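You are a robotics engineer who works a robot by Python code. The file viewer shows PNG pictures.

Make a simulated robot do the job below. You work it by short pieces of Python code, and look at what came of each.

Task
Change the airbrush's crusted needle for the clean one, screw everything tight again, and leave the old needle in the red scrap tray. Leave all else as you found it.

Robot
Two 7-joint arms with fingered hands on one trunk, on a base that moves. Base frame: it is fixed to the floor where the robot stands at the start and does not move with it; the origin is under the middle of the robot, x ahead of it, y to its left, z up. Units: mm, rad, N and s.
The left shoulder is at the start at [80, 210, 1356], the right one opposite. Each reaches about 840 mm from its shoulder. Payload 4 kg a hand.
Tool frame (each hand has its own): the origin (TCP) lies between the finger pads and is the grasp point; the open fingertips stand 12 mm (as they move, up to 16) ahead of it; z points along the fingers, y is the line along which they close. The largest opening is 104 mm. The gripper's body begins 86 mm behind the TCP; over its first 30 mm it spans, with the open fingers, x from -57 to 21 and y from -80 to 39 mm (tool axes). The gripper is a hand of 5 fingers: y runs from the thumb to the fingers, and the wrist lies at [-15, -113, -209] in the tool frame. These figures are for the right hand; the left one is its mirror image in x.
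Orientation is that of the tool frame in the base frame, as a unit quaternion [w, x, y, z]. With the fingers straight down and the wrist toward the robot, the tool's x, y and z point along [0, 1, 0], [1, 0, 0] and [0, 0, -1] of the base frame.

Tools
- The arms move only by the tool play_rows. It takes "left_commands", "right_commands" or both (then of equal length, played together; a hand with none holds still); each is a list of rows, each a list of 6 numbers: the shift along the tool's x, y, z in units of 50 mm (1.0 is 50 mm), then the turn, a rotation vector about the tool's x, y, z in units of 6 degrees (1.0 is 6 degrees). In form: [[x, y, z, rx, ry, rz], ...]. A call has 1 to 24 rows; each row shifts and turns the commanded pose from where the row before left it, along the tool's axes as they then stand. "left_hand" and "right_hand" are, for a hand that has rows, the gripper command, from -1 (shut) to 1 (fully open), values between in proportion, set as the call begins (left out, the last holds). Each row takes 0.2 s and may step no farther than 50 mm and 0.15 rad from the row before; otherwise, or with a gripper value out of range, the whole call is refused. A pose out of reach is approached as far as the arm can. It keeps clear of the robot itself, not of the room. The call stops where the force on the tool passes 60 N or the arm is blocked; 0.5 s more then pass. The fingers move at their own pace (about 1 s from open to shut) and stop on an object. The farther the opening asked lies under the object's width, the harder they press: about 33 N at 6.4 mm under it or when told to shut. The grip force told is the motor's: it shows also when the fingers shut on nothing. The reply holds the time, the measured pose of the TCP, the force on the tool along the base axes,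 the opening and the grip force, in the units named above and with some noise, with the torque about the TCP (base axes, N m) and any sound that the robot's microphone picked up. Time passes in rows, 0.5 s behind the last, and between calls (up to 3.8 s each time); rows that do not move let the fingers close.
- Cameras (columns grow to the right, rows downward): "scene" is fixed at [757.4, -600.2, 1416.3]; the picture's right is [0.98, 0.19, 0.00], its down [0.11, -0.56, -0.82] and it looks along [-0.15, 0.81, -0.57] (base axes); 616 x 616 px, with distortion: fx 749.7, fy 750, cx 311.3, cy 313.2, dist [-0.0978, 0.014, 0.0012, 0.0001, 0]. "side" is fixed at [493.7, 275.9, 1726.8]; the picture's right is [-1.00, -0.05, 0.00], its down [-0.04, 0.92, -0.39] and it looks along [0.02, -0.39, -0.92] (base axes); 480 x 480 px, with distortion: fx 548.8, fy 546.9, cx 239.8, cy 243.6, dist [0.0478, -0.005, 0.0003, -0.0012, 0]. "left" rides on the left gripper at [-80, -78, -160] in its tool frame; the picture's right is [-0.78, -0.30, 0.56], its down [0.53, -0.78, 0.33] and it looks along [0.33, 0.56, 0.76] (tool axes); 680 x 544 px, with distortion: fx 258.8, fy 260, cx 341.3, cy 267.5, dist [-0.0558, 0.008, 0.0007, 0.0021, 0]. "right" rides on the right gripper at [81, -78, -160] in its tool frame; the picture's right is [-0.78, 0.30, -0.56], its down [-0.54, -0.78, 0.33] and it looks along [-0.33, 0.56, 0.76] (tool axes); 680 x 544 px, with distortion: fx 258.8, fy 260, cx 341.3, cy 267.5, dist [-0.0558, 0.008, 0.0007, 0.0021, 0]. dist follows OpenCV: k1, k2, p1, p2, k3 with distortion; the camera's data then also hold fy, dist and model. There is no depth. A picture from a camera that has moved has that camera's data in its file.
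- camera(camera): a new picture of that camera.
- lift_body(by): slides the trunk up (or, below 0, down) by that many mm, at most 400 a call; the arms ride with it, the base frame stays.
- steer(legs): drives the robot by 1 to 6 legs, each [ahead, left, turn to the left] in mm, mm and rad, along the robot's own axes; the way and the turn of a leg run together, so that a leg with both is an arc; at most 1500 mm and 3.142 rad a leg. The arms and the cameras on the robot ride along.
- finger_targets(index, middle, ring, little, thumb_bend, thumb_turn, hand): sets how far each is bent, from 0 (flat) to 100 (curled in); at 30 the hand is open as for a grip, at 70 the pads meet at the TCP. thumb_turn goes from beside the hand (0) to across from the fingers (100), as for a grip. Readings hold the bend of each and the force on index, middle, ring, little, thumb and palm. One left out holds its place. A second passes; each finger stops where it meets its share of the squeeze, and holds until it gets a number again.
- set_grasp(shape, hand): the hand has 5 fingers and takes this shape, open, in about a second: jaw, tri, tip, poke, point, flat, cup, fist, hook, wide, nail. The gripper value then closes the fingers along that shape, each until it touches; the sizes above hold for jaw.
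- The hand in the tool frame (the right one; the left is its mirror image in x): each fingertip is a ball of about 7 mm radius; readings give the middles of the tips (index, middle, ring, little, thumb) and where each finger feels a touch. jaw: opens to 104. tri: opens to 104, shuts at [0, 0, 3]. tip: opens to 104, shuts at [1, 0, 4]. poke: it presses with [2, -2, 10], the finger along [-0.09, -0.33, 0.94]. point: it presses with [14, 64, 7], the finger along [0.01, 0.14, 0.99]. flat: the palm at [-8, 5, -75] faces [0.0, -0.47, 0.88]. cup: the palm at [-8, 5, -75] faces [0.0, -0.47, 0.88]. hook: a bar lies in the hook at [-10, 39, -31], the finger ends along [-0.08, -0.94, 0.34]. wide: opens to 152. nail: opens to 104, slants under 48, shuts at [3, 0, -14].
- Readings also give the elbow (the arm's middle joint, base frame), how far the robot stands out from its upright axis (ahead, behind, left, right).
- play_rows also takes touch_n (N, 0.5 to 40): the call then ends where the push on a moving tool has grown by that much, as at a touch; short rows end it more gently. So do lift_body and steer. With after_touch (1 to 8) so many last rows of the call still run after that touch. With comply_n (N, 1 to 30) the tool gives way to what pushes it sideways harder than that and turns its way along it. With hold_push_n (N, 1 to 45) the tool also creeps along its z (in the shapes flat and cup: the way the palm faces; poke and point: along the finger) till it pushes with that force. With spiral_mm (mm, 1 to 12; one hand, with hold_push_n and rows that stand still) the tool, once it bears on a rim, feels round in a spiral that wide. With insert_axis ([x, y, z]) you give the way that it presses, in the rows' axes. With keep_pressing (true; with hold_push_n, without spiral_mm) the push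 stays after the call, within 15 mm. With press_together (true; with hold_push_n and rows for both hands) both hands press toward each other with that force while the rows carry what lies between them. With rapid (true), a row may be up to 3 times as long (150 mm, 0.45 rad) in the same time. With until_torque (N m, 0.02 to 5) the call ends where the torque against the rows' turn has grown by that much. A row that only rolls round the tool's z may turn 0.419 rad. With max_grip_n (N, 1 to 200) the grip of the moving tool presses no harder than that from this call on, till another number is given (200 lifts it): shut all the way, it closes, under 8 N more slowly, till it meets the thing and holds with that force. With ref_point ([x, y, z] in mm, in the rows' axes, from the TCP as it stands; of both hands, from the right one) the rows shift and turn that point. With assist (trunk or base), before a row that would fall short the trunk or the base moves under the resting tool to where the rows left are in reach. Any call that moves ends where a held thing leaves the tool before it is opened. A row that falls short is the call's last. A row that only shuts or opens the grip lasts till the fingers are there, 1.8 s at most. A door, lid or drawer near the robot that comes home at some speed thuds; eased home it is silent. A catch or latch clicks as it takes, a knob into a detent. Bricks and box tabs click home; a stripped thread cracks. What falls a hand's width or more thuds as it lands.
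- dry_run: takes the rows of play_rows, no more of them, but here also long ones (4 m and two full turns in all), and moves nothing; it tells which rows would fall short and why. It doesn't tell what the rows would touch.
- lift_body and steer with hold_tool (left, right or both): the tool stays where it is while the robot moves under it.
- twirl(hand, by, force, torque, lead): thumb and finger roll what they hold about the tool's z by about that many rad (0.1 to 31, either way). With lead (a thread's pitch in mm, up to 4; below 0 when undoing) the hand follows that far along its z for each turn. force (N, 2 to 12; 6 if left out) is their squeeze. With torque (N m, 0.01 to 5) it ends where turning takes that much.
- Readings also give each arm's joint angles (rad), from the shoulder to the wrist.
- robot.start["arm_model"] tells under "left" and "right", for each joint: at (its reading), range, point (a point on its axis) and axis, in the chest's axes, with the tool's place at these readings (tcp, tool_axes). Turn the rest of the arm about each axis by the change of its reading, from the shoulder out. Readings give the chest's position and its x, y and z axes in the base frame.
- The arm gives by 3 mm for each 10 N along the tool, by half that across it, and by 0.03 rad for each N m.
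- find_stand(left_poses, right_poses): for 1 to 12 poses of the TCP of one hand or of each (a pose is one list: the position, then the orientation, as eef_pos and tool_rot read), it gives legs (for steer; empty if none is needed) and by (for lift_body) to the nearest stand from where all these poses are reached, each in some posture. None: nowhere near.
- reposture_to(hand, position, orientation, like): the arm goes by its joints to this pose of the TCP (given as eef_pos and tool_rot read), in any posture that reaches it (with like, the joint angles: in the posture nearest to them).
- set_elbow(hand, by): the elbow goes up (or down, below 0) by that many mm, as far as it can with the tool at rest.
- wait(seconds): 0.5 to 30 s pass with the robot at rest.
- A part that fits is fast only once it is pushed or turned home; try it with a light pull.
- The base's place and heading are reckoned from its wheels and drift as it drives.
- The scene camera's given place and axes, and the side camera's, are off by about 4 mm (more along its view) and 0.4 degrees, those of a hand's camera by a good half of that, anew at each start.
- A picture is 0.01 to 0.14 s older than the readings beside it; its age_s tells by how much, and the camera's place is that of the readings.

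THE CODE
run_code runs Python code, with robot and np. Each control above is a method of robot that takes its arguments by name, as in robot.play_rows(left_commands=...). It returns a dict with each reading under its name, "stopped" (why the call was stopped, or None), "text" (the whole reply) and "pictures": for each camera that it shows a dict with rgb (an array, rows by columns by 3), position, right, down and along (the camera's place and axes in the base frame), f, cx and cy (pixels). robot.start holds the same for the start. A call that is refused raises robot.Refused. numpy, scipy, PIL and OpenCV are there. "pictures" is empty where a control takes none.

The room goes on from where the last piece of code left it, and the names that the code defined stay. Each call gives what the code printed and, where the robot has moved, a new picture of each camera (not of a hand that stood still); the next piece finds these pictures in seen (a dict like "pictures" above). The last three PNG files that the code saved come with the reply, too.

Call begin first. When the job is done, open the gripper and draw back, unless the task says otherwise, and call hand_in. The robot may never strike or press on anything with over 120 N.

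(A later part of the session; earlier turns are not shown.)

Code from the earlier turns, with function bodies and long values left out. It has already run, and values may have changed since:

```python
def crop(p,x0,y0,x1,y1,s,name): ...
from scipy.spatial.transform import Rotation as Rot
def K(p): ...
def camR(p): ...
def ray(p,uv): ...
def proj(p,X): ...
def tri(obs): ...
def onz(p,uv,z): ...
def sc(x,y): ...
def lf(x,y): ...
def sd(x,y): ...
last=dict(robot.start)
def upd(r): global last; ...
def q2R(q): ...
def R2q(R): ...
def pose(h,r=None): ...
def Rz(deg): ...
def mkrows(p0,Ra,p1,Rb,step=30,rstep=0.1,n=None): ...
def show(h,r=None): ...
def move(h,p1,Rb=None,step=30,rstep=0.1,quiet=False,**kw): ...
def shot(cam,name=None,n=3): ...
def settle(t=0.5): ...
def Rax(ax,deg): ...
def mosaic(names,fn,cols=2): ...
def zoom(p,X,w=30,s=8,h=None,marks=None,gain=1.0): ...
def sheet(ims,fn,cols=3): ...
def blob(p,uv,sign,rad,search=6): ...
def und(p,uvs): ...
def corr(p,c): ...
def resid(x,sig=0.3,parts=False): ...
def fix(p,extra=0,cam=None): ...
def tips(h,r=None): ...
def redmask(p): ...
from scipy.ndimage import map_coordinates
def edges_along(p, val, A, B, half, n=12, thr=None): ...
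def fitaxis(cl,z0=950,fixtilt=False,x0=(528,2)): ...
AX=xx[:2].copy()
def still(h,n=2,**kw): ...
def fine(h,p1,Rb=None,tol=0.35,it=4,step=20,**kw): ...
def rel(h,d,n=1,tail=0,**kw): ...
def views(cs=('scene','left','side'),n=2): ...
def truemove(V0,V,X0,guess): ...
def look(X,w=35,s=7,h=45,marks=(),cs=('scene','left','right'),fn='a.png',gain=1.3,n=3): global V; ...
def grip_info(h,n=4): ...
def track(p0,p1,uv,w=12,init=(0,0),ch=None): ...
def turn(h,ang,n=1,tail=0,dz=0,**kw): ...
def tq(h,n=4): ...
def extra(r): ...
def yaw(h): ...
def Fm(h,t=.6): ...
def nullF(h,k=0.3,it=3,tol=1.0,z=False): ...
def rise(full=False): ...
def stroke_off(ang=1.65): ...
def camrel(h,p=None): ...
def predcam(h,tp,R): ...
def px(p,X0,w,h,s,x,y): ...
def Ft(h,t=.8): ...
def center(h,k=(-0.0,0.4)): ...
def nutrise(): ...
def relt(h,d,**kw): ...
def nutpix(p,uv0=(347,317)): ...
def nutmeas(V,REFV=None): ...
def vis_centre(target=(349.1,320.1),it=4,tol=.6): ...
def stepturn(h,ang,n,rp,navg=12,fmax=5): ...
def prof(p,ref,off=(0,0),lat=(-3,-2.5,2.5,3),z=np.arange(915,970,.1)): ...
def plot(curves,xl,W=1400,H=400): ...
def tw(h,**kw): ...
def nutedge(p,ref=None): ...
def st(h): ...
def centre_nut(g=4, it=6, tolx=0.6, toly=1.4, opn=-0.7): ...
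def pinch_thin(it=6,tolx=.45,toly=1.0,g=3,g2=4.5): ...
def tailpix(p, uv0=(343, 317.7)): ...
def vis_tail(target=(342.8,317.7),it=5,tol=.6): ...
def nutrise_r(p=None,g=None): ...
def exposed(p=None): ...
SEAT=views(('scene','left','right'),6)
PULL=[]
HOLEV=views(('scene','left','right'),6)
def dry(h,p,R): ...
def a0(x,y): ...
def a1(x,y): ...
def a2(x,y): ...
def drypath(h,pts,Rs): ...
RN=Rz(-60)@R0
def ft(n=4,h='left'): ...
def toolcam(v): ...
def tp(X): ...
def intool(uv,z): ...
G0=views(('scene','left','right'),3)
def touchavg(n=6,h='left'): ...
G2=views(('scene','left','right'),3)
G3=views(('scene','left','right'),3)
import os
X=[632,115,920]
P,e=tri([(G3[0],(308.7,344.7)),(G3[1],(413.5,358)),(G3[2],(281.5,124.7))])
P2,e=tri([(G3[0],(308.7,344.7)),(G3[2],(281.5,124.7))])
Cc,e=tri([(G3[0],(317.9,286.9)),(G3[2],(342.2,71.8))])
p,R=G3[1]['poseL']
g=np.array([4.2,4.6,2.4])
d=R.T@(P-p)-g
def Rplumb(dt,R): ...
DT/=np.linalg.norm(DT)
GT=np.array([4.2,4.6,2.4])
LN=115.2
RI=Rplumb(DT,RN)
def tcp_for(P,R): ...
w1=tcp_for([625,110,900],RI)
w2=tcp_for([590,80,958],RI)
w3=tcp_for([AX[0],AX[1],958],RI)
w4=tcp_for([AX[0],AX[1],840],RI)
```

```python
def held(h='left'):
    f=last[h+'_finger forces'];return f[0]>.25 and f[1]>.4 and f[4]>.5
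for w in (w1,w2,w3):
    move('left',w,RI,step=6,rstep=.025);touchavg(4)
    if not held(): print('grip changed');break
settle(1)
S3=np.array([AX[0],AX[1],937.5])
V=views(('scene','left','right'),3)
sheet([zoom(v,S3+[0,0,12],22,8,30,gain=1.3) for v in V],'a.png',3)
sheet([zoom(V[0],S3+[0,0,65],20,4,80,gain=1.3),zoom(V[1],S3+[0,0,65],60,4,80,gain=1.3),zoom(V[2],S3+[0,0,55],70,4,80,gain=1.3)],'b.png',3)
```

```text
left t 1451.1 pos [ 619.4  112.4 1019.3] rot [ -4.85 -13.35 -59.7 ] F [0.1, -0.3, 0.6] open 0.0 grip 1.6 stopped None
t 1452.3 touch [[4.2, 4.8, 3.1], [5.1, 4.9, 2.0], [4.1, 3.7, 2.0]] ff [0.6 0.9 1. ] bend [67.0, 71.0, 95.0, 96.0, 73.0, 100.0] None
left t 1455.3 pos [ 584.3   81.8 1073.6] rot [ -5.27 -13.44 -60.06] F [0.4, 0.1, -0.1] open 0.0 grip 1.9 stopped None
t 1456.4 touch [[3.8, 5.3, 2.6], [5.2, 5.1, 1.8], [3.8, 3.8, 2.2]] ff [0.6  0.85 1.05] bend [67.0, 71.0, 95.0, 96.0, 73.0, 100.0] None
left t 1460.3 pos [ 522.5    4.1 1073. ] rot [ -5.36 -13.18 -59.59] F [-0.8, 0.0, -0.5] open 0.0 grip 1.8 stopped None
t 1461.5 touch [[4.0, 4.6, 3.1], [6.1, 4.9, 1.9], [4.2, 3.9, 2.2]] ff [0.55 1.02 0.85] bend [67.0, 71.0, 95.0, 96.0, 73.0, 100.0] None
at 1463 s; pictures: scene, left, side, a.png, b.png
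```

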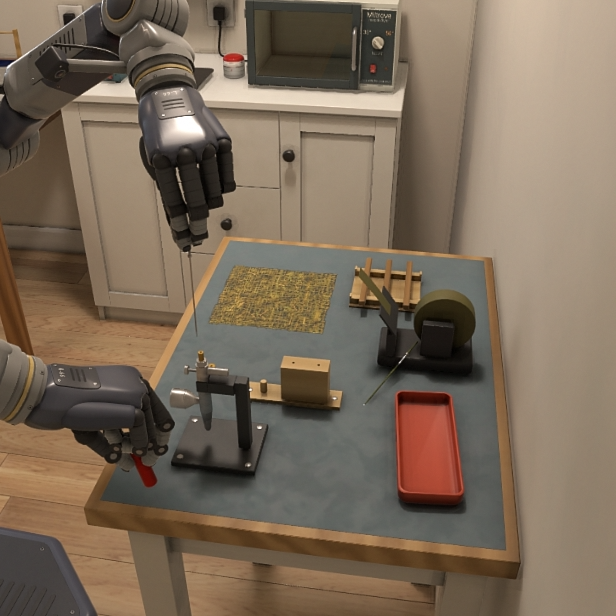

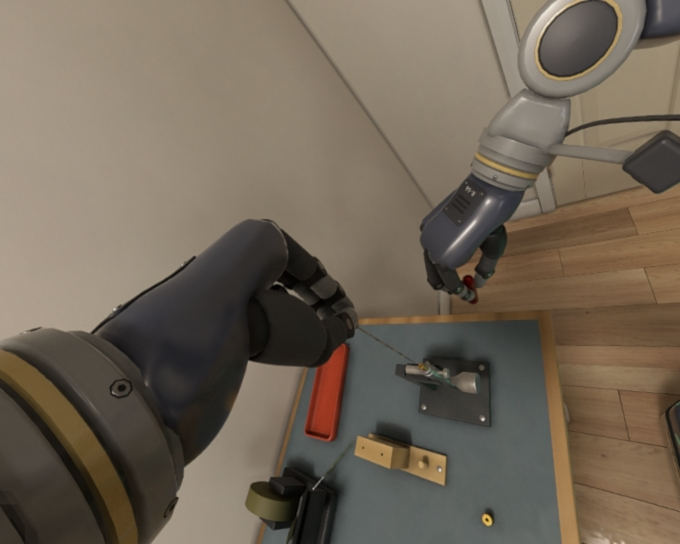

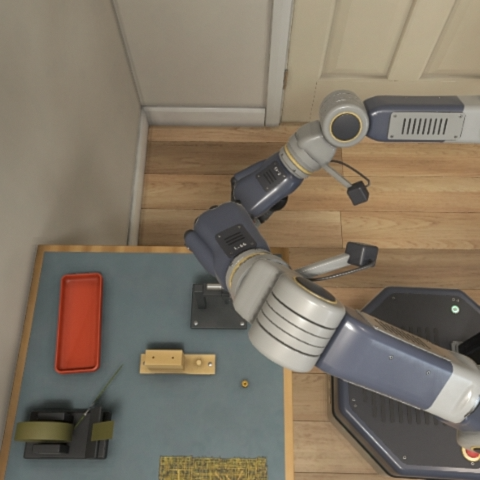

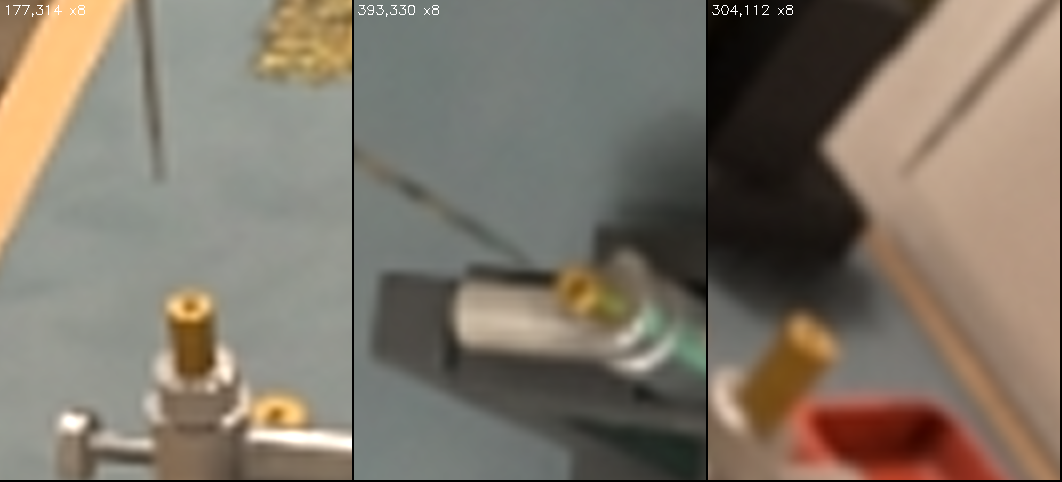

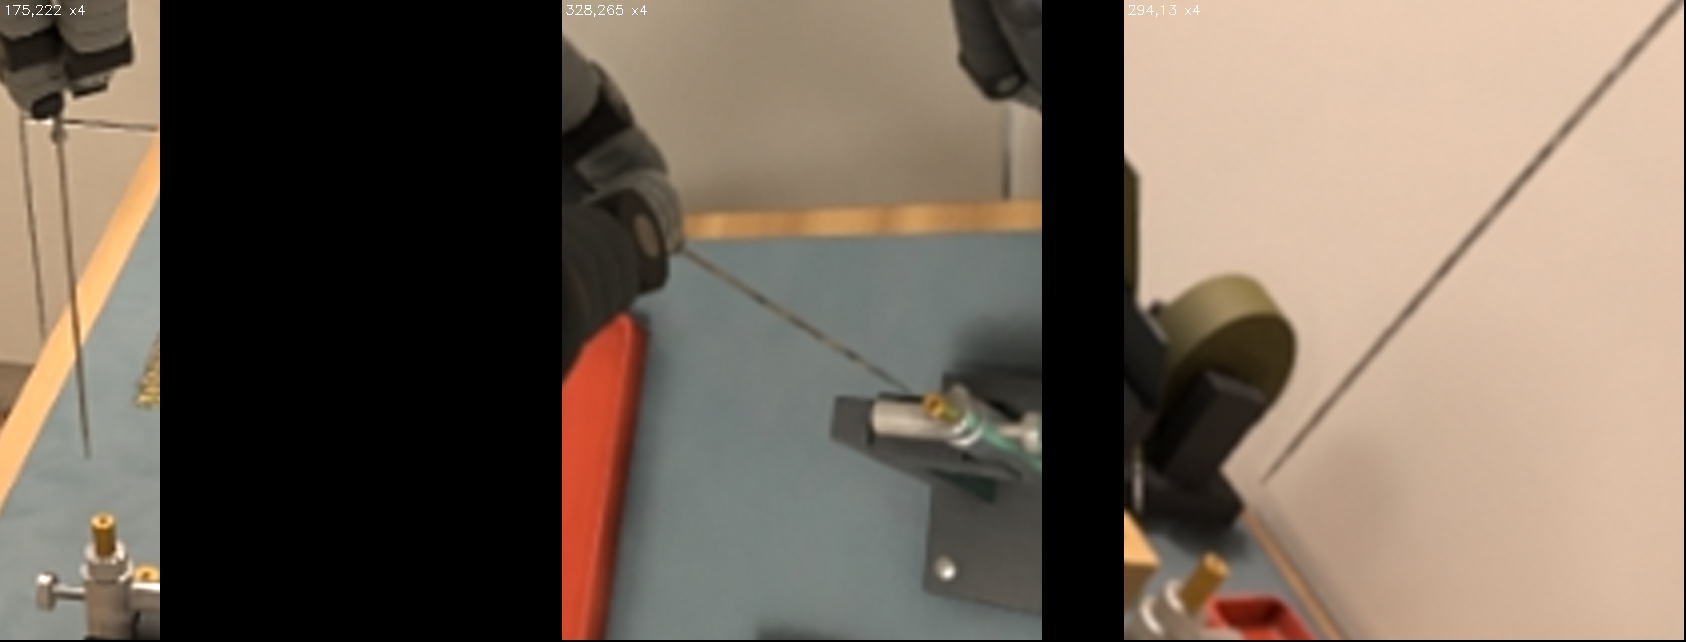

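```python
from scipy.optimize import least_squares
from scipy.ndimage import gaussian_filter
print([ (v['cam'],v['position'].round(0)) for v in V])
def holepix(v,uv0=None,rad=4.5):
    # centre of the stud's bright top face and of the dark dot in it
    uv0=proj(v,S3) if uv0 is None else np.array(uv0);f=v['rgbf'];g=f[...,0]+f[...,1]
    t=np.arange(-rad,rad+.01,.1);xx,yy=np.meshgrid(uv0[0]+t,uv0[1]+t)
    a=map_coordinates(gaussian_filter(g,.6)-gaussian_filter(g,1.6),[yy,xx],order=3)
    y_=map_coordinates(gaussian_filter(f[...,0]-f[...,2],2.0),[yy,xx],order=3)
    a=np.where(y_>.75*y_.max(),a,1e3);i=np.unravel_index(a.argmin(),a.shape);return np.array([xx[i],yy[i]])
def ridge(v,A,B,n=25,w=7,bg=None):
    f=v['rgbf']-(0 if bg is None else bg['rgbf']);pts=[]
    U=proj(v,np.linspace(A,B,n));d=U[-1]-U[0];d/=np.linalg.norm(d);nn=np.array([-d[1],d[0]]);t=np.arange(-w,w+.01,.1);s=np.array([-1,0,1.])
    for u in U:
        c=u+t[:,None,None]*nn+s[None,:,None]*d
        if c.min()<1 or c[...,1].max()>f.shape[0]-2: continue
        q=np.stack([map_coordinates(f[...,k],[c[...,1],c[...,0]],order=1).mean(1) for k in range(3)],1)
        k=20;dev=np.linalg.norm(q[k:-k]-(q[:-2*k]+q[2*k:])/2,axis=1)-.5*np.linalg.norm(q[:-2*k]-q[2*k:],axis=1);tt=t[k:-k];i=dev.argmax()
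        if dev[i]<8: continue
        m=(abs(tt-tt[i])<1.3);ww=np.clip(dev-.3*dev[i],0,None)*m;pts.append(u+nn*(ww@tt/ww.sum()))
    return np.array(pts)
def linefit(V,H,x0,zs,bgs,w=7,use=(0,1,2)):
    def L(x,z): z=np.atleast_1d(z);return np.c_[x[0]+x[2]*(z-937.5),x[1]+x[3]*(z-937.5),z]
    obs=[]
    for i in use:
        v=V[i];off=H[i]-proj(v,S3);v2=dict(v);v2['cx']=v['cx']+off[0];v2['cy']=v['cy']+off[1]
        pts=ridge(v2,L(x0,zs[0])[0],L(x0,zs[1])[0],w=w,bg=bgs[i]);D=np.array([ray(v2,u)[1] for u in pts]);obs.append((v['position'],D,pts))
    def res(x,sep=False):
        A=L(x,937.5)[0];d=np.array([x[2],x[3],1]);out=[]
        for o,D,_ in obs:
            c=np.cross(D,d);out.append((c@(A-o))/np.linalg.norm(c,axis=1))
        return out if sep else np.concatenate(out)
    s=least_squares(res,x0,loss='cauchy',f_scale=.3,x_scale=[1,1,.01,.01]);r=res(s.x,True)
    print('at stud height',(s.x[:2]-S3[:2]).round(2),'tilt deg',np.degrees(s.x[2:]).round(2),'n',[len(a) for a in r],'med res',[round(float(np.median(a)),2) for a in r],'mad',[round(float(np.median(abs(a))),2) for a in r])
    return s.x,[o[2] for o in obs]
H=[holepix(v) for v in V];print(H,[proj(v,S3) for v in V])
BG=[G3[0],None,G0[2]]
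x,pts=linefit(V,H,np.array([AX[0]-2,AX[1],0,0]),(966,1035),BG,w=9)
sheet([zoom(v,S3+[0,0,4],12,14,14,marks=[h],gain=1.2) for v,h in zip(V,H)],'a.png',3)
sheet([zoom(V[0],S3+[0,0,65],50,3,70,gain=1.3,marks=list(pts[0])),zoom(V[1],S3+[0,0,65],50,3,70,gain=1.3,marks=list(pts[1])),zoom(V[2],S3+[0,0,55],60,3,70,gain=1.3,marks=list(pts[2]))],'b.png',3)
```

```text
[('scene', array([ 759., -600., 1420.])), ('left', array([ 392.,   56., 1206.])), ('right', array([ 355., -106., 1026.]))]
[array([202.109, 354.419]), array([420.213, 365.74 ]), array([316.481, 157.292])] [array([200.309, 352.919]), array([419.913, 363.14 ]), array([316.381, 153.192])]
at stud height [-5.47  2.44] tilt deg [ 1.36 -1.53] n [25, 25, 25] med res [0.16, 0.26, -0.12] mad [0.16, 0.26, 0.12]
at 1463 s; pictures: a.png, b.png
```

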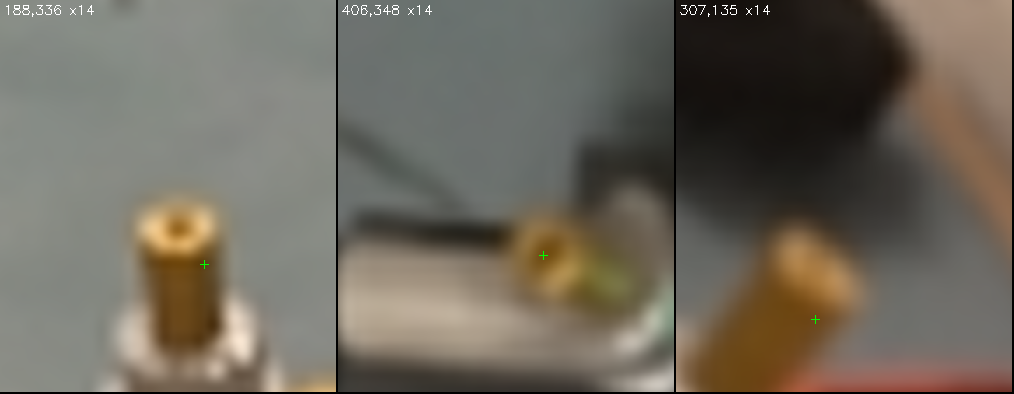

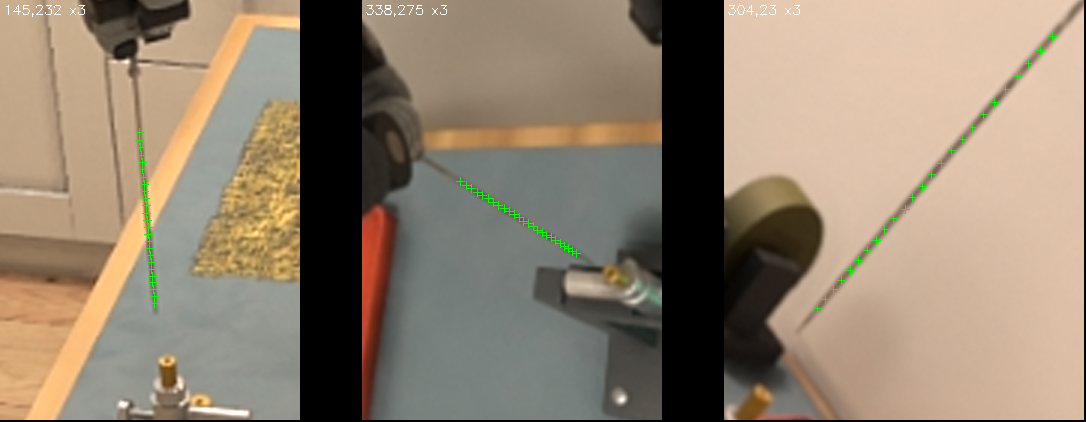

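```python
HREFV=V;HREF=[np.array([200.25,351.8]),np.array([420.2,365.7]),np.array([316.4,153.6])]
def holes(Vn):
    out=[]
    for a,b,h in zip(HREFV,Vn,HREF):
        ini=proj(b,S3)-proj(a,S3);dn=proj(a,S3-[0,0,10])-proj(a,S3)
        out.append(h+track(a,b,h+dn*(1.3 if a['cam']!='left' else 1.5),7,init=ini if a['cam']=='left' else (0,0)))
    return out
for nm,Vn,zs in (('SEAT',SEAT,(944,962)),('HOLEV',HOLEV,(962,1030))):
    Hn=holes(Vn);print(nm,Hn)
    linefit(Vn,Hn,np.array([AX[0],AX[1],0,0]),zs,[G3[0],None,G0[2]],w=6,use=(0,2))
for k,Vn in enumerate(PULL):
    zt=Vn[0]['poseL'][0][2]
    if zt>990 and zt<1056:
        print(k,zt);linefit(Vn,holes(Vn),np.array([AX[0],AX[1],0,0]),(943,zt-28),[G3[0],None,G0[2]],w=6,use=(0,2))
print('now')
x,pts=linefit(V,HREF,np.array([AX[0]-3,AX[1]+2,0,0]),(966,1035),BG,w=7)
x2,pts=linefit(V,HREF,x,(966,1035),BG,w=7,use=(0,2))
```

```text
SEAT [array([200.27 , 351.785]), array([390.361, 202.755]), array([316.664, 152.949])]
at stud height [ 0.22 -0.68] tilt deg [ 0.39 -0.  ] n [25, 25] med res [-0.0, 0.0] mad [0.01, 0.02]
HOLEV [array([200.25, 351.79]), array([410.035, 338.998]), array([316.541, 152.785])]
at stud height [-0.23  3.  ] tilt deg [ 0.81 -1.56] n [25, 25] med res [0.01, 0.01] mad [0.04, 0.03]
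3 999.3
at stud height [ 0.74 -0.27] tilt deg [ 0.26 -0.56] n [25, 25] med res [-0.0, -0.01] mad [0.02, 0.03]
4 1020.5
at stud height [ 0.36 -0.15] tilt deg [ 0.16 -0.35] n [25, 25] med res [0.01, 0.01] mad [0.03, 0.02]
5 1037.7
at stud height [ 0.22 -0.16] tilt deg [ 0.39 -0.81] n [25, 25] med res [-0.02, -0.0] mad [0.05, 0.03]
6 1051.7
at stud height [0.19 0.18] tilt deg [ 0.59 -0.04] n [25, 25] med res [-0.0, 0.0] mad [0.05, 0.03]
now
at stud height [-3.19  1.56] tilt deg [ 0.98 -1.28] n [25, 25, 23] med res [0.07, 0.12, -0.06] mad [0.07, 0.12, 0.08]
at stud height [-3.3   1.68] tilt deg [ 1.07 -1.56] n [25, 25] med res [-0.01, -0.0] mad [0.03, 0.03]
at 1463 s; pictures: none, as the robot has not moved
```

```python
TGT=np.array([0.3,-0.15])
def relrot(h,d,rv,refp,n=2,tail=2,**kw):
    p,R=pose(h);row=list(map(float,np.r_[R.T@np.array(d,float)/n/50,np.degrees(R.T@np.array(rv,float))/n/6]))
    return upd(robot.play_rows(**{h+'_commands':[row]*n+[[0]*6]*tail},ref_point=list(map(float,refp)),**kw))
def pointz(v,x,H_):
    off=H_-proj(v,S3);z=np.arange(930,975,.1);U=proj(v,np.c_[x[0]+x[2]*(z-937.5),x[1]+x[3]*(z-937.5),z])+off
    f=np.linalg.norm(v['rgbf']-(G3[0] if v['cam']=='scene' else G0[2])['rgbf'],axis=2)
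    return z,map_coordinates(f,[U[:,1],U[:,0]],order=1)
def meas(x0=None,zs=(955,1025),pic=True):
    global V,x,Hn
    V=views(('scene','left','right'),3);Hn=holes(V)
    x,pts=linefit(V,Hn,np.array([AX[0],AX[1],0,0]) if x0 is None else x0,zs,BG,w=7)
    x2,_=linefit(V,Hn,x,zs,BG,w=6,use=(0,2))
    if pic: sheet([zoom(v,S3+[0,0,5],16,11,20,marks=[h],gain=1.3) for v,h in zip(V,Hn)],'a.png',3)
    return x2
relrot('left',[1.2,1.55,-12],np.radians([-1.4,-1.0,0]),GT,n=5,tail=3);touchavg(4)
x2=meas(zs=(954,1025));print(pose('left')[0])
```

```text
t 1465.4 touch [[4.2, 5.3, 2.9], [6.0, 5.0, 2.2], [4.1, 3.8, 1.6]] ff [0.6  1.   0.92] bend [67.0, 71.0, 95.0, 96.0, 73.0, 100.0] None
at stud height [-0.67  0.57] tilt deg [ 0.25 -0.41] n [25, 25, 25] med res [-0.07, -0.1, 0.08] mad [0.08, 0.12, 0.08]
at stud height [-0.62  0.69] tilt deg [ 0.24 -0.44] n [25, 25] med res [0.0, 0.01] mad [0.05, 0.04]
[ 522.     5.4 1061. ]
at 1465 s; pictures: scene, left, side, a.png
```

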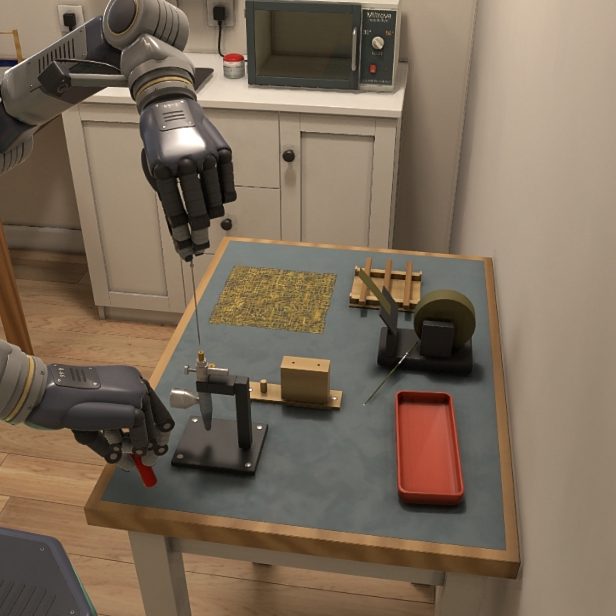

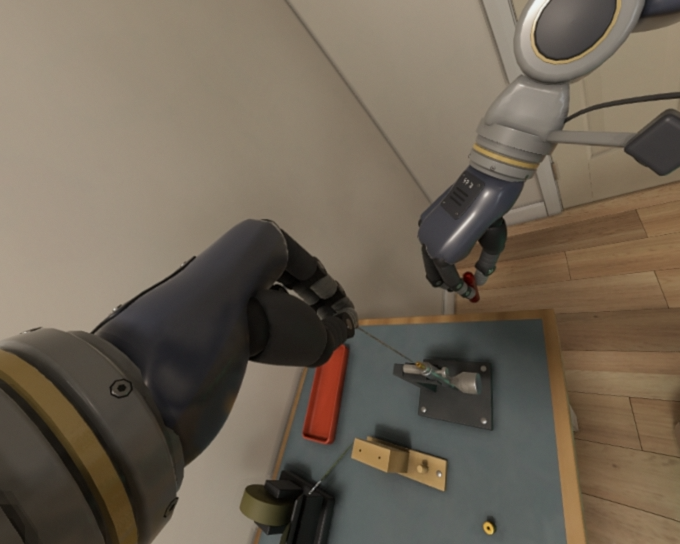

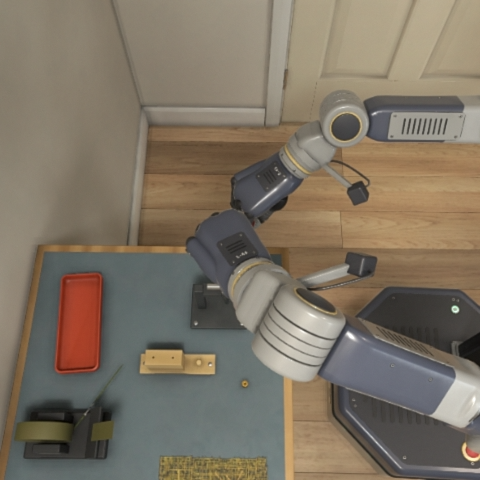

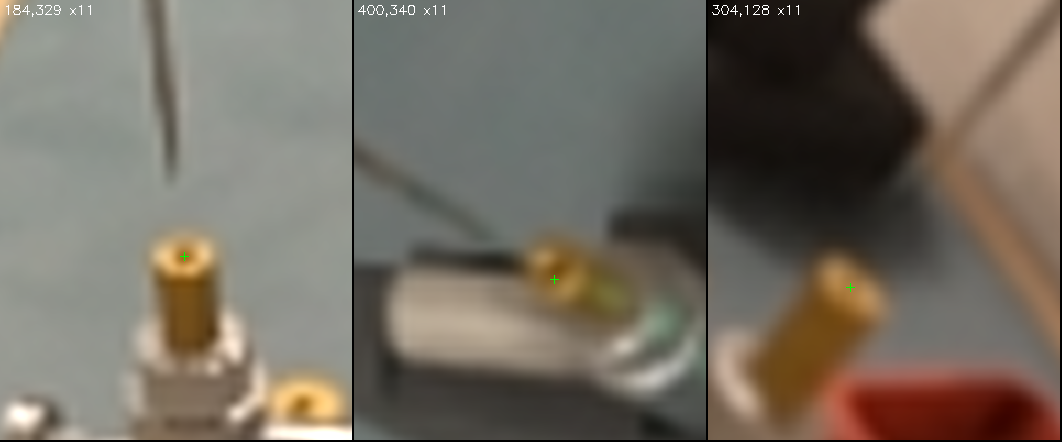

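```python
TGT=np.array([0.2,-0.1])
e=x2[:2]-S3[:2]-TGT
rel('left',np.r_[-e,-5],3,3)
for i in range(5):
    x2=meas(zs=(950,1020));e=x2[:2]-S3[:2]-TGT;print(' err',e.round(2),pose('left')[0])
    if np.linalg.norm(e)<.35: break
    rel('left',np.r_[-.8*e,0],1,3)
touchavg(3)
x2=meas(zs=(950,1020))
```

```text
at stud height [ 0.53 -0.36] tilt deg [ 0.29 -0.48] n [25, 25, 25] med res [-0.04, -0.06, 0.03] mad [0.05, 0.1, 0.04]
at stud height [ 0.59 -0.2 ] tilt deg [ 0.25 -0.64] n [25, 25] med res [-0.01, -0.0] mad [0.05, 0.04]
 err [ 0.39 -0.1 ] [ 522.2    3.2 1055. ]
at stud height [ 0.54 -0.33] tilt deg [ 0.29 -0.5 ] n [25, 25, 25] med res [-0.07, -0.09, 0.05] mad [0.07, 0.14, 0.05]
at stud height [ 0.63 -0.17] tilt deg [ 0.23 -0.6 ] n [25, 25] med res [-0.01, 0.01] mad [0.05, 0.03]
 err [ 0.43 -0.07] [ 522.2    3.3 1055.1]
at stud height [-0.35 -0.27] tilt deg [ 0.25 -0.45] n [25, 25, 25] med res [-0.07, -0.11, 0.09] mad [0.07, 0.16, 0.1]
at stud height [-0.3  -0.15] tilt deg [ 0.25 -0.49] n [25, 25] med res [-0.01, 0.01] mad [0.05, 0.04]
 err [-0.5  -0.05] [ 522.5    3.8 1055.8]
at stud height [ 0.92 -0.45] tilt deg [ 0.29 -0.5 ] n [25, 25, 25] med res [0.01, 0.01, -0.01] mad [0.07, 0.13, 0.02]
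at stud height [ 0.99 -0.3 ] tilt deg [ 0.21 -0.71] n [25, 25] med res [0.01, -0.01] mad [0.07, 0.02]
 err [ 0.79 -0.2 ] [ 523.9    3.1 1056.9]
at stud height [-0.23 -0.18] tilt deg [ 0.25 -0.49] n [25, 25, 25] med res [-0.08, -0.08, 0.08] mad [0.08, 0.12, 0.09]
at stud height [-0.19 -0.07] tilt deg [ 0.25 -0.51] n [25, 25] med res [-0.01, 0.01] mad [0.05, 0.04]
 err [-0.39  0.03] [ 522.6    4.6 1055.2]
t 1472.1 touch [[4.0, 5.3, 3.1], [5.8, 5.2, 1.9], [3.7, 4.1, 2.0]] ff [0.6  1.   0.87] bend [67.0, 71.0, 95.0, 96.0, 73.0, 100.0] None
at stud height [ 0.98 -0.28] tilt deg [ 0.26 -0.61] n [25, 25, 25] med res [-0.07, -0.11, 0.07] mad [0.07, 0.18, 0.07]
at stud height [ 1.07 -0.12] tilt deg [ 0.22 -0.69] n [25, 25] med res [-0.01, 0.01] mad [0.06, 0.03]
at 1472 s; pictures: scene, left, side, a.png
```

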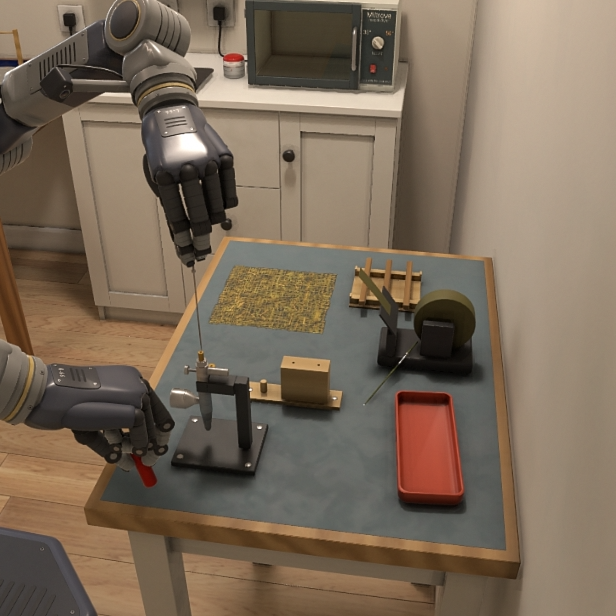

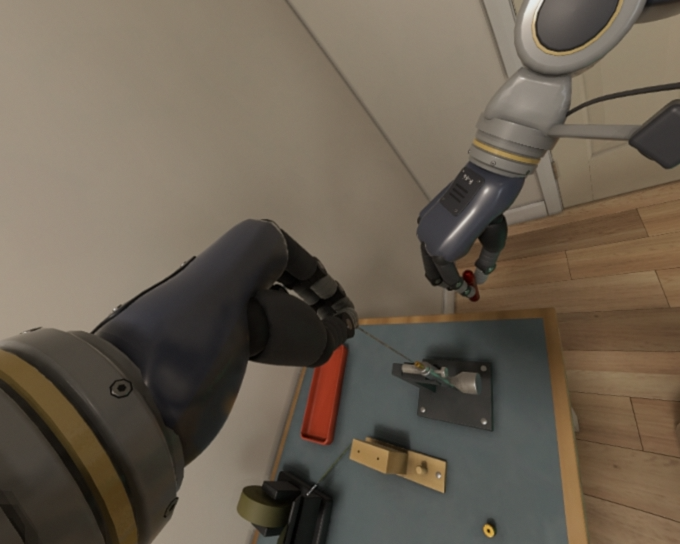

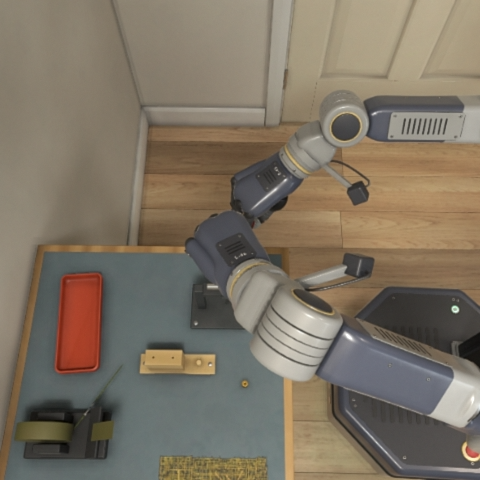

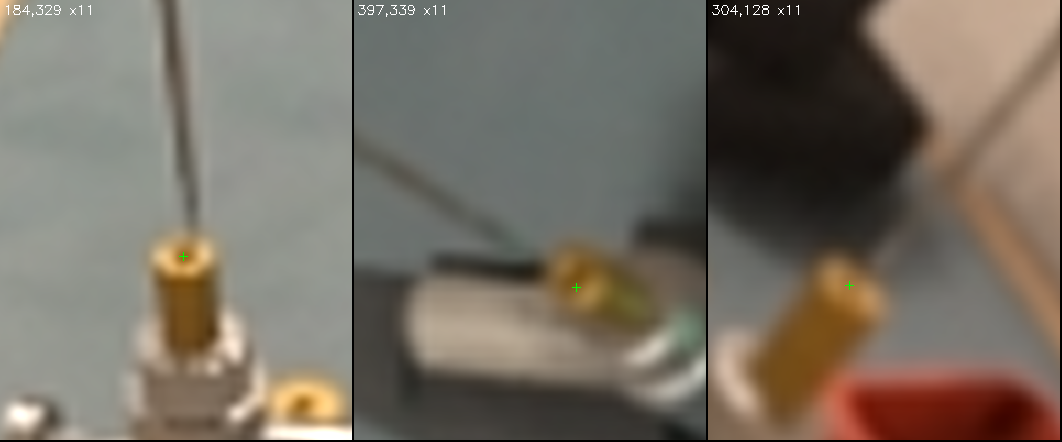

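```python
rel('left',[-.35,0.05,0],1,2)
for i in range(6):
    x2=meas(zs=(950,1020),pic=False);e=x2[:2]-S3[:2]-TGT;print(' err',e.round(2),pose('left')[0])
    if np.linalg.norm(e)<.45: break
    rel('left',np.r_[-.4*e,0],1,2)
I0=V
r=rel('left',[0,0,-6],8,2,touch_n=1.5);print(r['stopped']);touchavg(3)
x2=meas(zs=(945,1015));print(pose('left')[0])
I1=V
print('hand',track(I0[0],I1[0],(193,245),8,init=(0.4,4.5)),'collar',track(I0[0],I1[0],(193.3,268.5),3,init=(0.4,4.5)))
sheet([zoom(v[0],(194,265),14,10,20,gain=1.3) for v in (I0,I1)],'b.png',2)
```

```text
at stud height [1.13 0.3 ] tilt deg [ 0.19 -0.45] n [25, 25, 25] med res [-0.02, -0.05, 0.03] mad [0.07, 0.11, 0.05]
at stud height [1.19 0.46] tilt deg [ 0.13 -0.6 ] n [25, 25] med res [0.0, -0.0] mad [0.06, 0.04]
 err [0.99 0.56] [ 522.3    4.9 1055.1]
at stud height [0.1  0.26] tilt deg [ 0.26 -0.5 ] n [25, 25, 25] med res [-0.11, -0.17, 0.09] mad [0.11, 0.2, 0.1]
at stud height [0.17 0.38] tilt deg [ 0.23 -0.48] n [25, 25] med res [-0.0, -0.01] mad [0.05, 0.04]
 err [-0.03  0.48] [ 522.8    4.8 1056.1]
at stud height [-0.67 -0.21] tilt deg [ 0.27 -0.48] n [25, 25, 25] med res [-0.05, -0.08, 0.06] mad [0.06, 0.12, 0.07]
at stud height [-0.63 -0.13] tilt deg [ 0.27 -0.47] n [25, 25] med res [0.01, 0.0] mad [0.05, 0.04]
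 err [-0.83 -0.03] [ 522.6    4.8 1056.9]
at stud height [-0.71 -0.62] tilt deg [ 0.31 -0.47] n [25, 25, 25] med res [0.0, -0.01, 0.0] mad [0.04, 0.06, 0.03]
at stud height [-0.7  -0.53] tilt deg [ 0.3  -0.57] n [25, 25] med res [-0.0, -0.0] mad [0.05, 0.03]
 err [-0.9  -0.43] [ 522.8    4.4 1057.2]
at stud height [-0.62 -0.02] tilt deg [ 0.27 -0.57] n [25, 25, 25] med res [-0.09, -0.17, 0.09] mad [0.09, 0.19, 0.09]
at stud height [-0.57  0.08] tilt deg [ 0.26 -0.53] n [25, 25] med res [0.01, 0.01] mad [0.04, 0.04]
 err [-0.77  0.18] [ 522.8    5.  1056.6]
at stud height [ 0.58 -0.19] tilt deg [ 0.3  -0.63] n [25, 25, 25] med res [-0.08, -0.1, 0.07] mad [0.08, 0.17, 0.07]
at stud height [ 0.68 -0.02] tilt deg [ 0.24 -0.72] n [25, 25] med res [0.0, -0.0] mad [0.06, 0.04]
 err [0.48 0.08] [ 522.9    4.8 1055.7]
None
t 1480.7 touch [[3.7, 6.0, 3.6], [6.3, 5.5, 2.1], [4.1, 3.9, 0.9]] ff [0.7  1.23 0.93] bend [67.0, 71.0, 95.0, 96.0, 74.0, 100.0] None
at stud height [1.01 0.03] tilt deg [-0.03 -0.13] n [25, 25, 25] med res [-0.05, -0.12, 0.05] mad [0.07, 0.2, 0.07]
at stud height [1.06 0.13] tilt deg [-0.06 -0.14] n [25, 24] med res [0.01, -0.0] mad [0.06, 0.03]
[ 524.2    5.7 1048.8]
hand [0.667 5.56 ] collar [ 1.418 10.275]
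at 1481 s; pictures: scene, left, side, a.png, b.png
```

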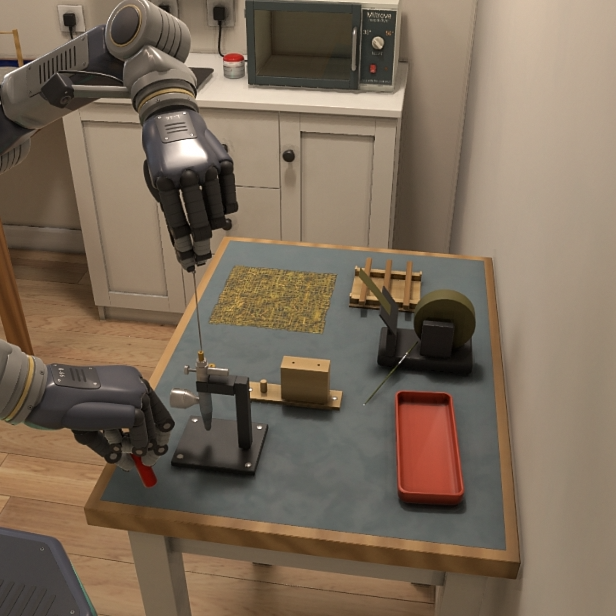

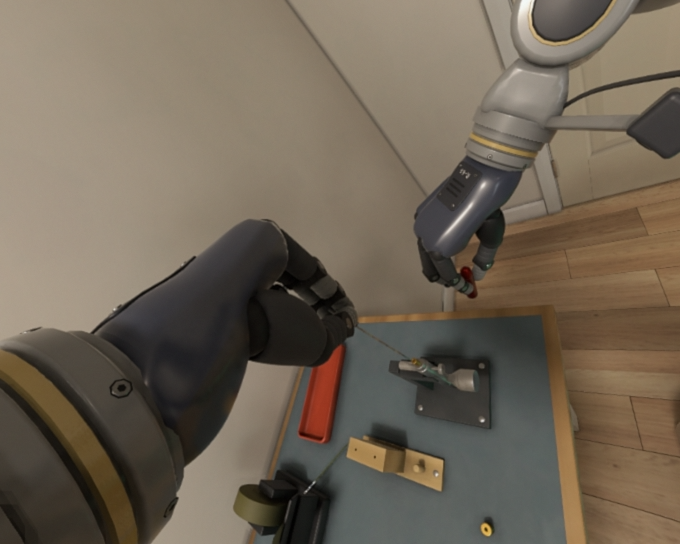

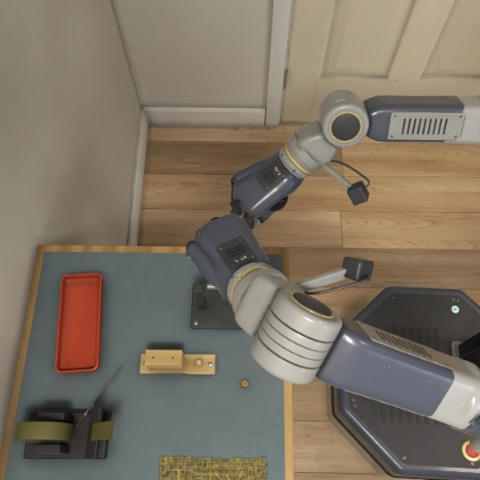

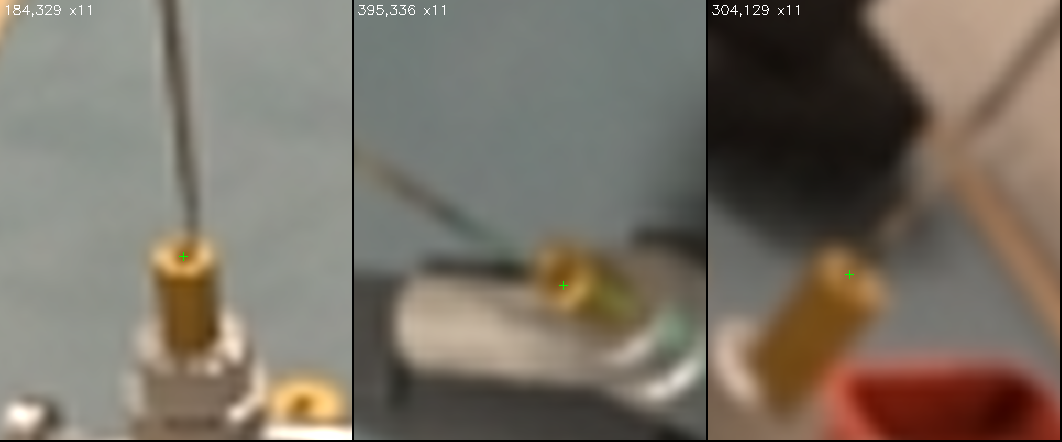

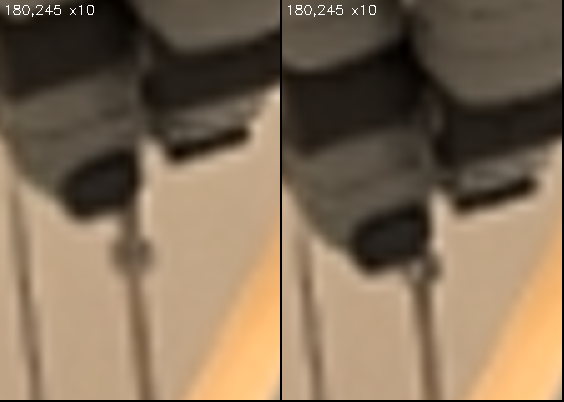

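```python
TGT=np.array([0.1,-0.1])
rel('left',[0,0,2.2],2,2);touchavg(3)
E=[]
rel('left',[-.8,-.3,0],1,2)
for i in range(6):
    x2=meas(zs=(947,1015),pic=True);e=x2[:2]-S3[:2]-TGT;print(' err',e.round(2),pose('left')[0]);E.append(e)
    if i<5: still('left',2)
print(np.mean(E,0),np.std(E,0))
sheet([zoom(v[0],(194,265),14,10,20,gain=1.3) for v in (I0,I1,V)],'b.png',3)
```

```text
t 1482.5 touch [[3.5, 6.0, 3.1], [6.0, 5.3, 1.8], [3.7, 4.0, 1.8]] ff [0.67 1.1  0.7 ] bend [67.0, 71.0, 95.0, 96.0, 74.0, 100.0] None
at stud height [-1.3   7.03] tilt deg [ 1.11 -3.85] n [25, 24, 11] med res [0.01, -0.01, 0.03] mad [0.09, 0.09, 0.14]
at stud height [-1.79  8.14] tilt deg [ 1.55 -4.75] n [25, 25] med res [0.01, -0.01] mad [0.07, 0.04]
 err [-1.89  8.24] [ 522.2    4.7 1051.5]
at stud height [-4.54  9.9 ] tilt deg [ 3.02 -5.22] n [24, 18, 8] med res [0.04, 0.04, -2.25] mad [0.06, 0.07, 2.25]
at stud height [-5.39 12.16] tilt deg [ 3.63 -6.95] n [25, 25] med res [0.01, -0.01] mad [0.04, 0.03]
 err [-5.49 12.26] [ 522.2    4.8 1051.5]
at stud height [-3.25  5.58] tilt deg [ 1.82 -1.06] n [23, 13, 8] med res [0.02, -0.0, -4.58] mad [0.03, 0.47, 4.58]
at stud height [-6.37 14.14] tilt deg [ 4.24 -7.77] n [25, 11] med res [-0.0, -0.01] mad [0.02, 0.06]
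 err [-6.47 14.24] [ 522.2    4.8 1051.5]
at stud height [2.95 3.07] tilt deg [-1.86  0.56] n [24, 11, 7] med res [0.01, -0.01, -0.36] mad [0.06, 0.39, 0.36]
at stud height [-0.7  12.32] tilt deg [ 0.9  -6.49] n [24, 11] med res [0.0, -0.02] mad [0.04, 0.12]
 err [-0.8  12.42] [ 522.1    4.8 1051.5]
at stud height [-0.47  5.93] tilt deg [ 1.4 -5. ] n [23, 8, 8] med res [0.01, 0.3, 0.01] mad [0.06, 2.37, 0.3]
at stud height [-4.23 15.72] tilt deg [  4.33 -12.65] n [24, 8] med res [0.0, -0.15] mad [0.06, 0.42]
 err [-4.33 15.82] [ 522.2    4.8 1051.5]
at stud height [-0.83  6.09] tilt deg [ 1.66 -5.11] n [23, 10, 8] med res [0.01, 2.07, -0.01] mad [0.08, 3.19, 0.27]
at stud height [-2.26  9.88] tilt deg [ 2.78 -8.13] n [24, 8] med res [0.01, 0.0] mad [0.08, 0.2]
 err [-2.36  9.98] [ 522.2    4.8 1051.5]
[-3.559 12.162] [2.027 2.515]
at 1487 s; pictures: scene, side, a.png, b.png
```

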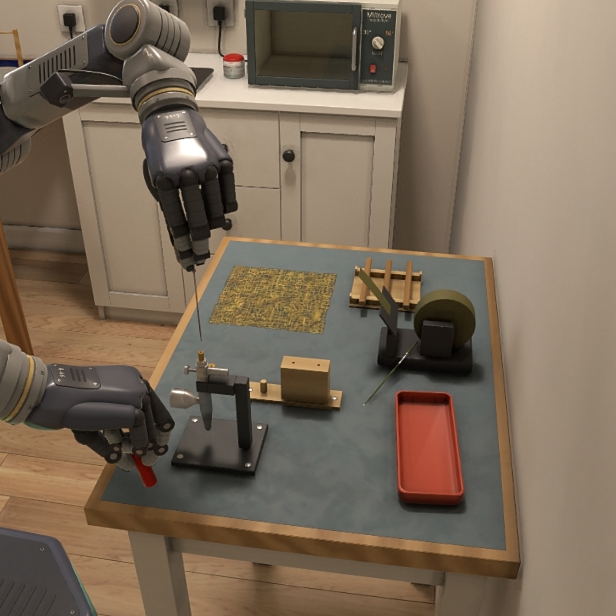

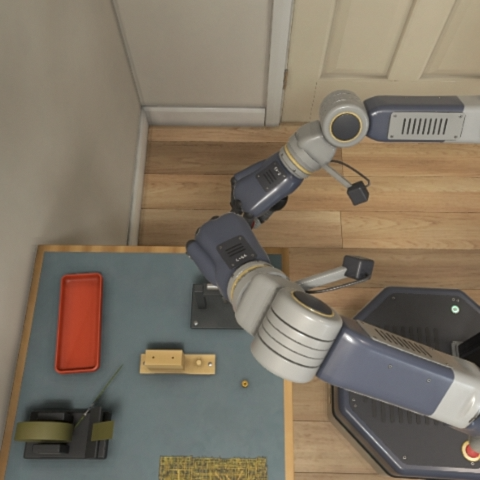

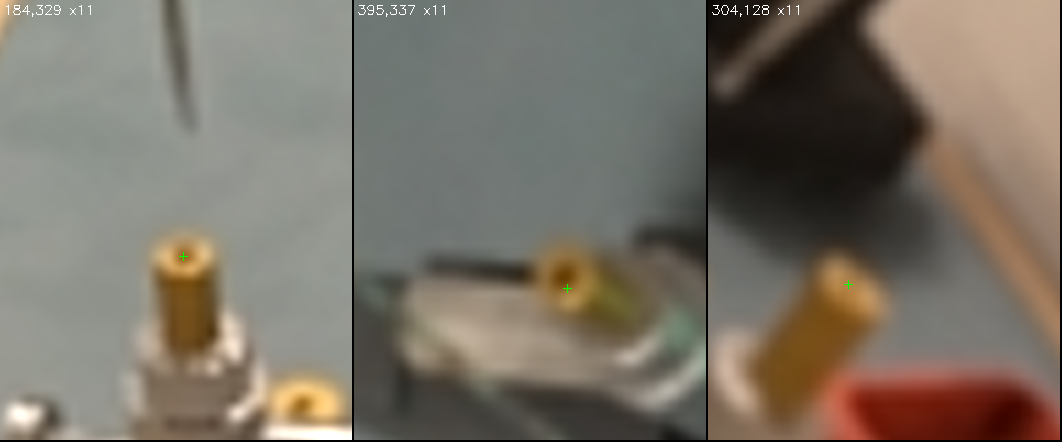

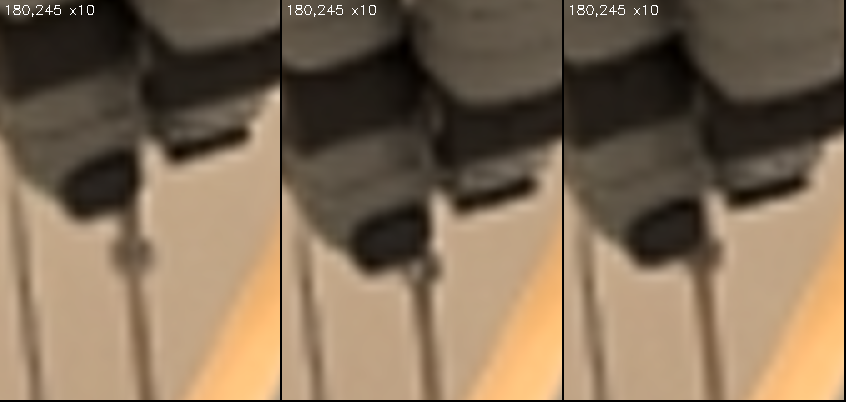

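```python
print(last['left_fingertips'],last['left_bend'],last['left_finger forces'],last['left_touch'])
for nm,v in(('I0',I0),('I1',I1)): print(nm,v[0]['read']['left_fingertips'])
sheet([zoom(V[0],S3+[0,0,60],40,4,65,gain=1.3),zoom(V[1],S3+[0,0,65],50,4,65,gain=1.3),zoom(V[2],S3+[0,0,65],60,3,86,gain=1.3)],'b.png',3)
sheet([zoom(v[1],(343,320),24,8,24,gain=1.7) for v in (I0,I1,V)],'a.png',3)
```

```text
[[-1.3, 8.8, 4.2], [11.4, 5.3, 2.3], [24.8, -6.7, -55.6], [36.1, -7.6, -60.4], [-2.5, 0.5, -0.1]] [67.0, 71.0, 95.0, 96.0, 74.0, 100.0] [0.0, 1.0, 0.0, 0.0, 0.1, 0.1] [None, [5.9, 5.5, 1.9], None, None, None]
I0 [[-1.1, 9.3, 3.4], [11.8, 5.1, 1.5], [24.8, -6.7, -55.6], [36.1, -7.6, -60.4], [-2.1, -1.2, -0.4]]
I1 [[-1.1, 9.3, 3.4], [11.8, 5.1, 1.5], [24.8, -6.7, -55.6], [36.1, -7.6, -60.4], [-2.5, -0.1, 0.0]]
at 1487 s; pictures: b.png, a.png
```

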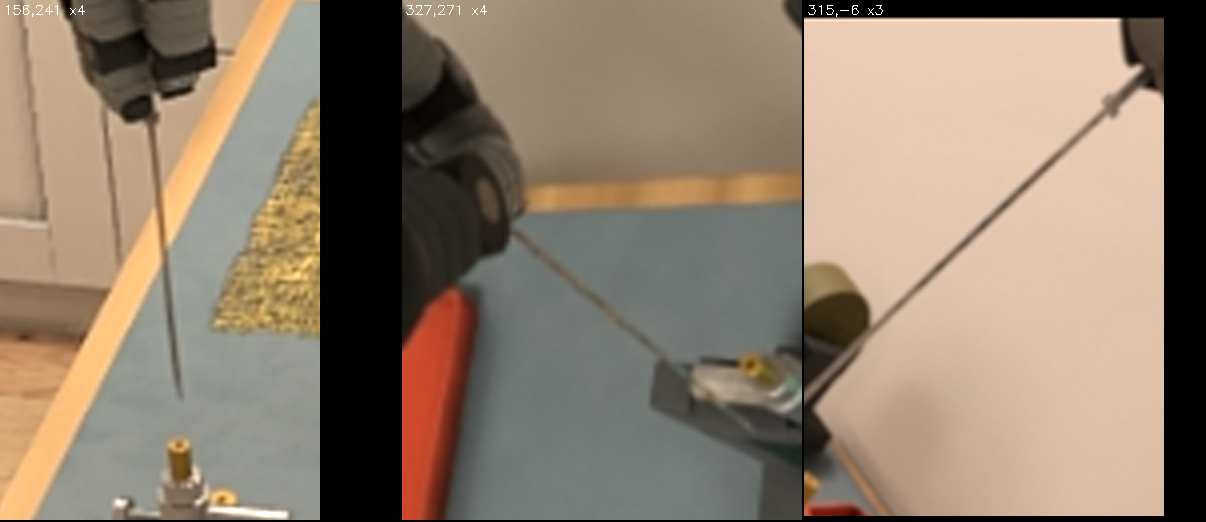

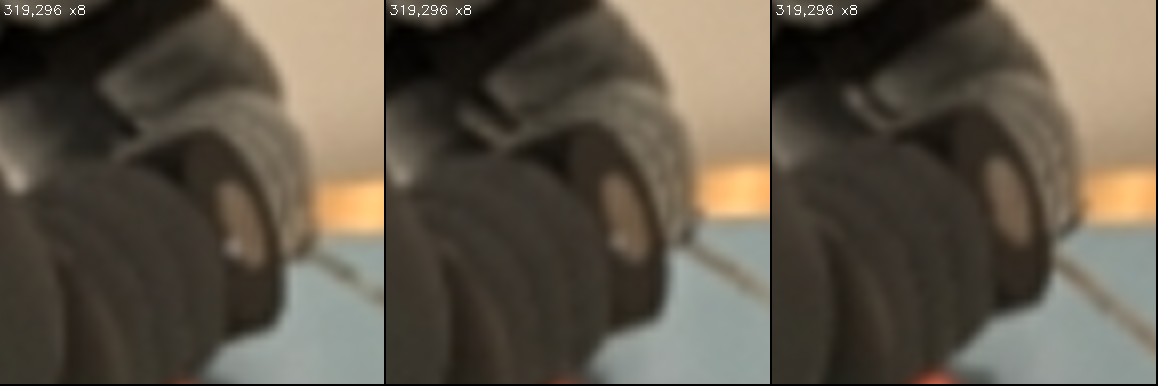

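```python
Vp=V
V=views(('scene','left','right'),2)
for i in range(4):
    r=still('left',1);print(r['time'],r['left_finger forces'],r.get('left_touch'),r['left_fingertips'][4])
V2=views(('scene','left','right'),2)
sheet([zoom(v[0],S3+[0,0,60],30,3,70,gain=1.3) for v in (Vp,V,V2)]+[zoom(v[2],S3+[0,10,60],70,2,105,gain=1.3) for v in (Vp,V,V2)],'b.png',3)
sheet([zoom(v[1],(343,320),24,8,24,gain=1.7) for v in (Vp,V,V2)],'a.png',3)
```

```text
1487.8 [0.6, 0.9, 0.0, 0.0, 0.7, 0.0] [[3.2, 6.2, 2.1], [5.2, 4.7, 1.8], None, None, [4.4, 4.2, 2.0]] [-2.1, -0.8, 0.1]
1488.3 [0.6, 1.1, 0.1, 0.1, 0.5, 0.1] [[4.3, 6.1, 2.0], [6.6, 5.1, 1.6], None, None, [3.9, 3.9, 2.2]] [-0.7, 0.0, 0.0]
1488.5 [0.5, 1.1, 0.0, 0.0, 0.5, 0.0] [[4.1, 5.9, 2.2], [5.8, 5.5, 1.8], None, None, [3.7, 4.6, 1.8]] [-0.7, 0.0, 0.0]
1488.8 [0.5, 1.1, 0.0, 0.0, 0.6, 0.0] [[3.6, 5.3, 2.2], [5.8, 5.1, 1.7], None, None, [3.7, 4.2, 2.0]] [-0.7, 0.0, 0.0]
at 1489 s; pictures: scene, side, b.png, a.png
```

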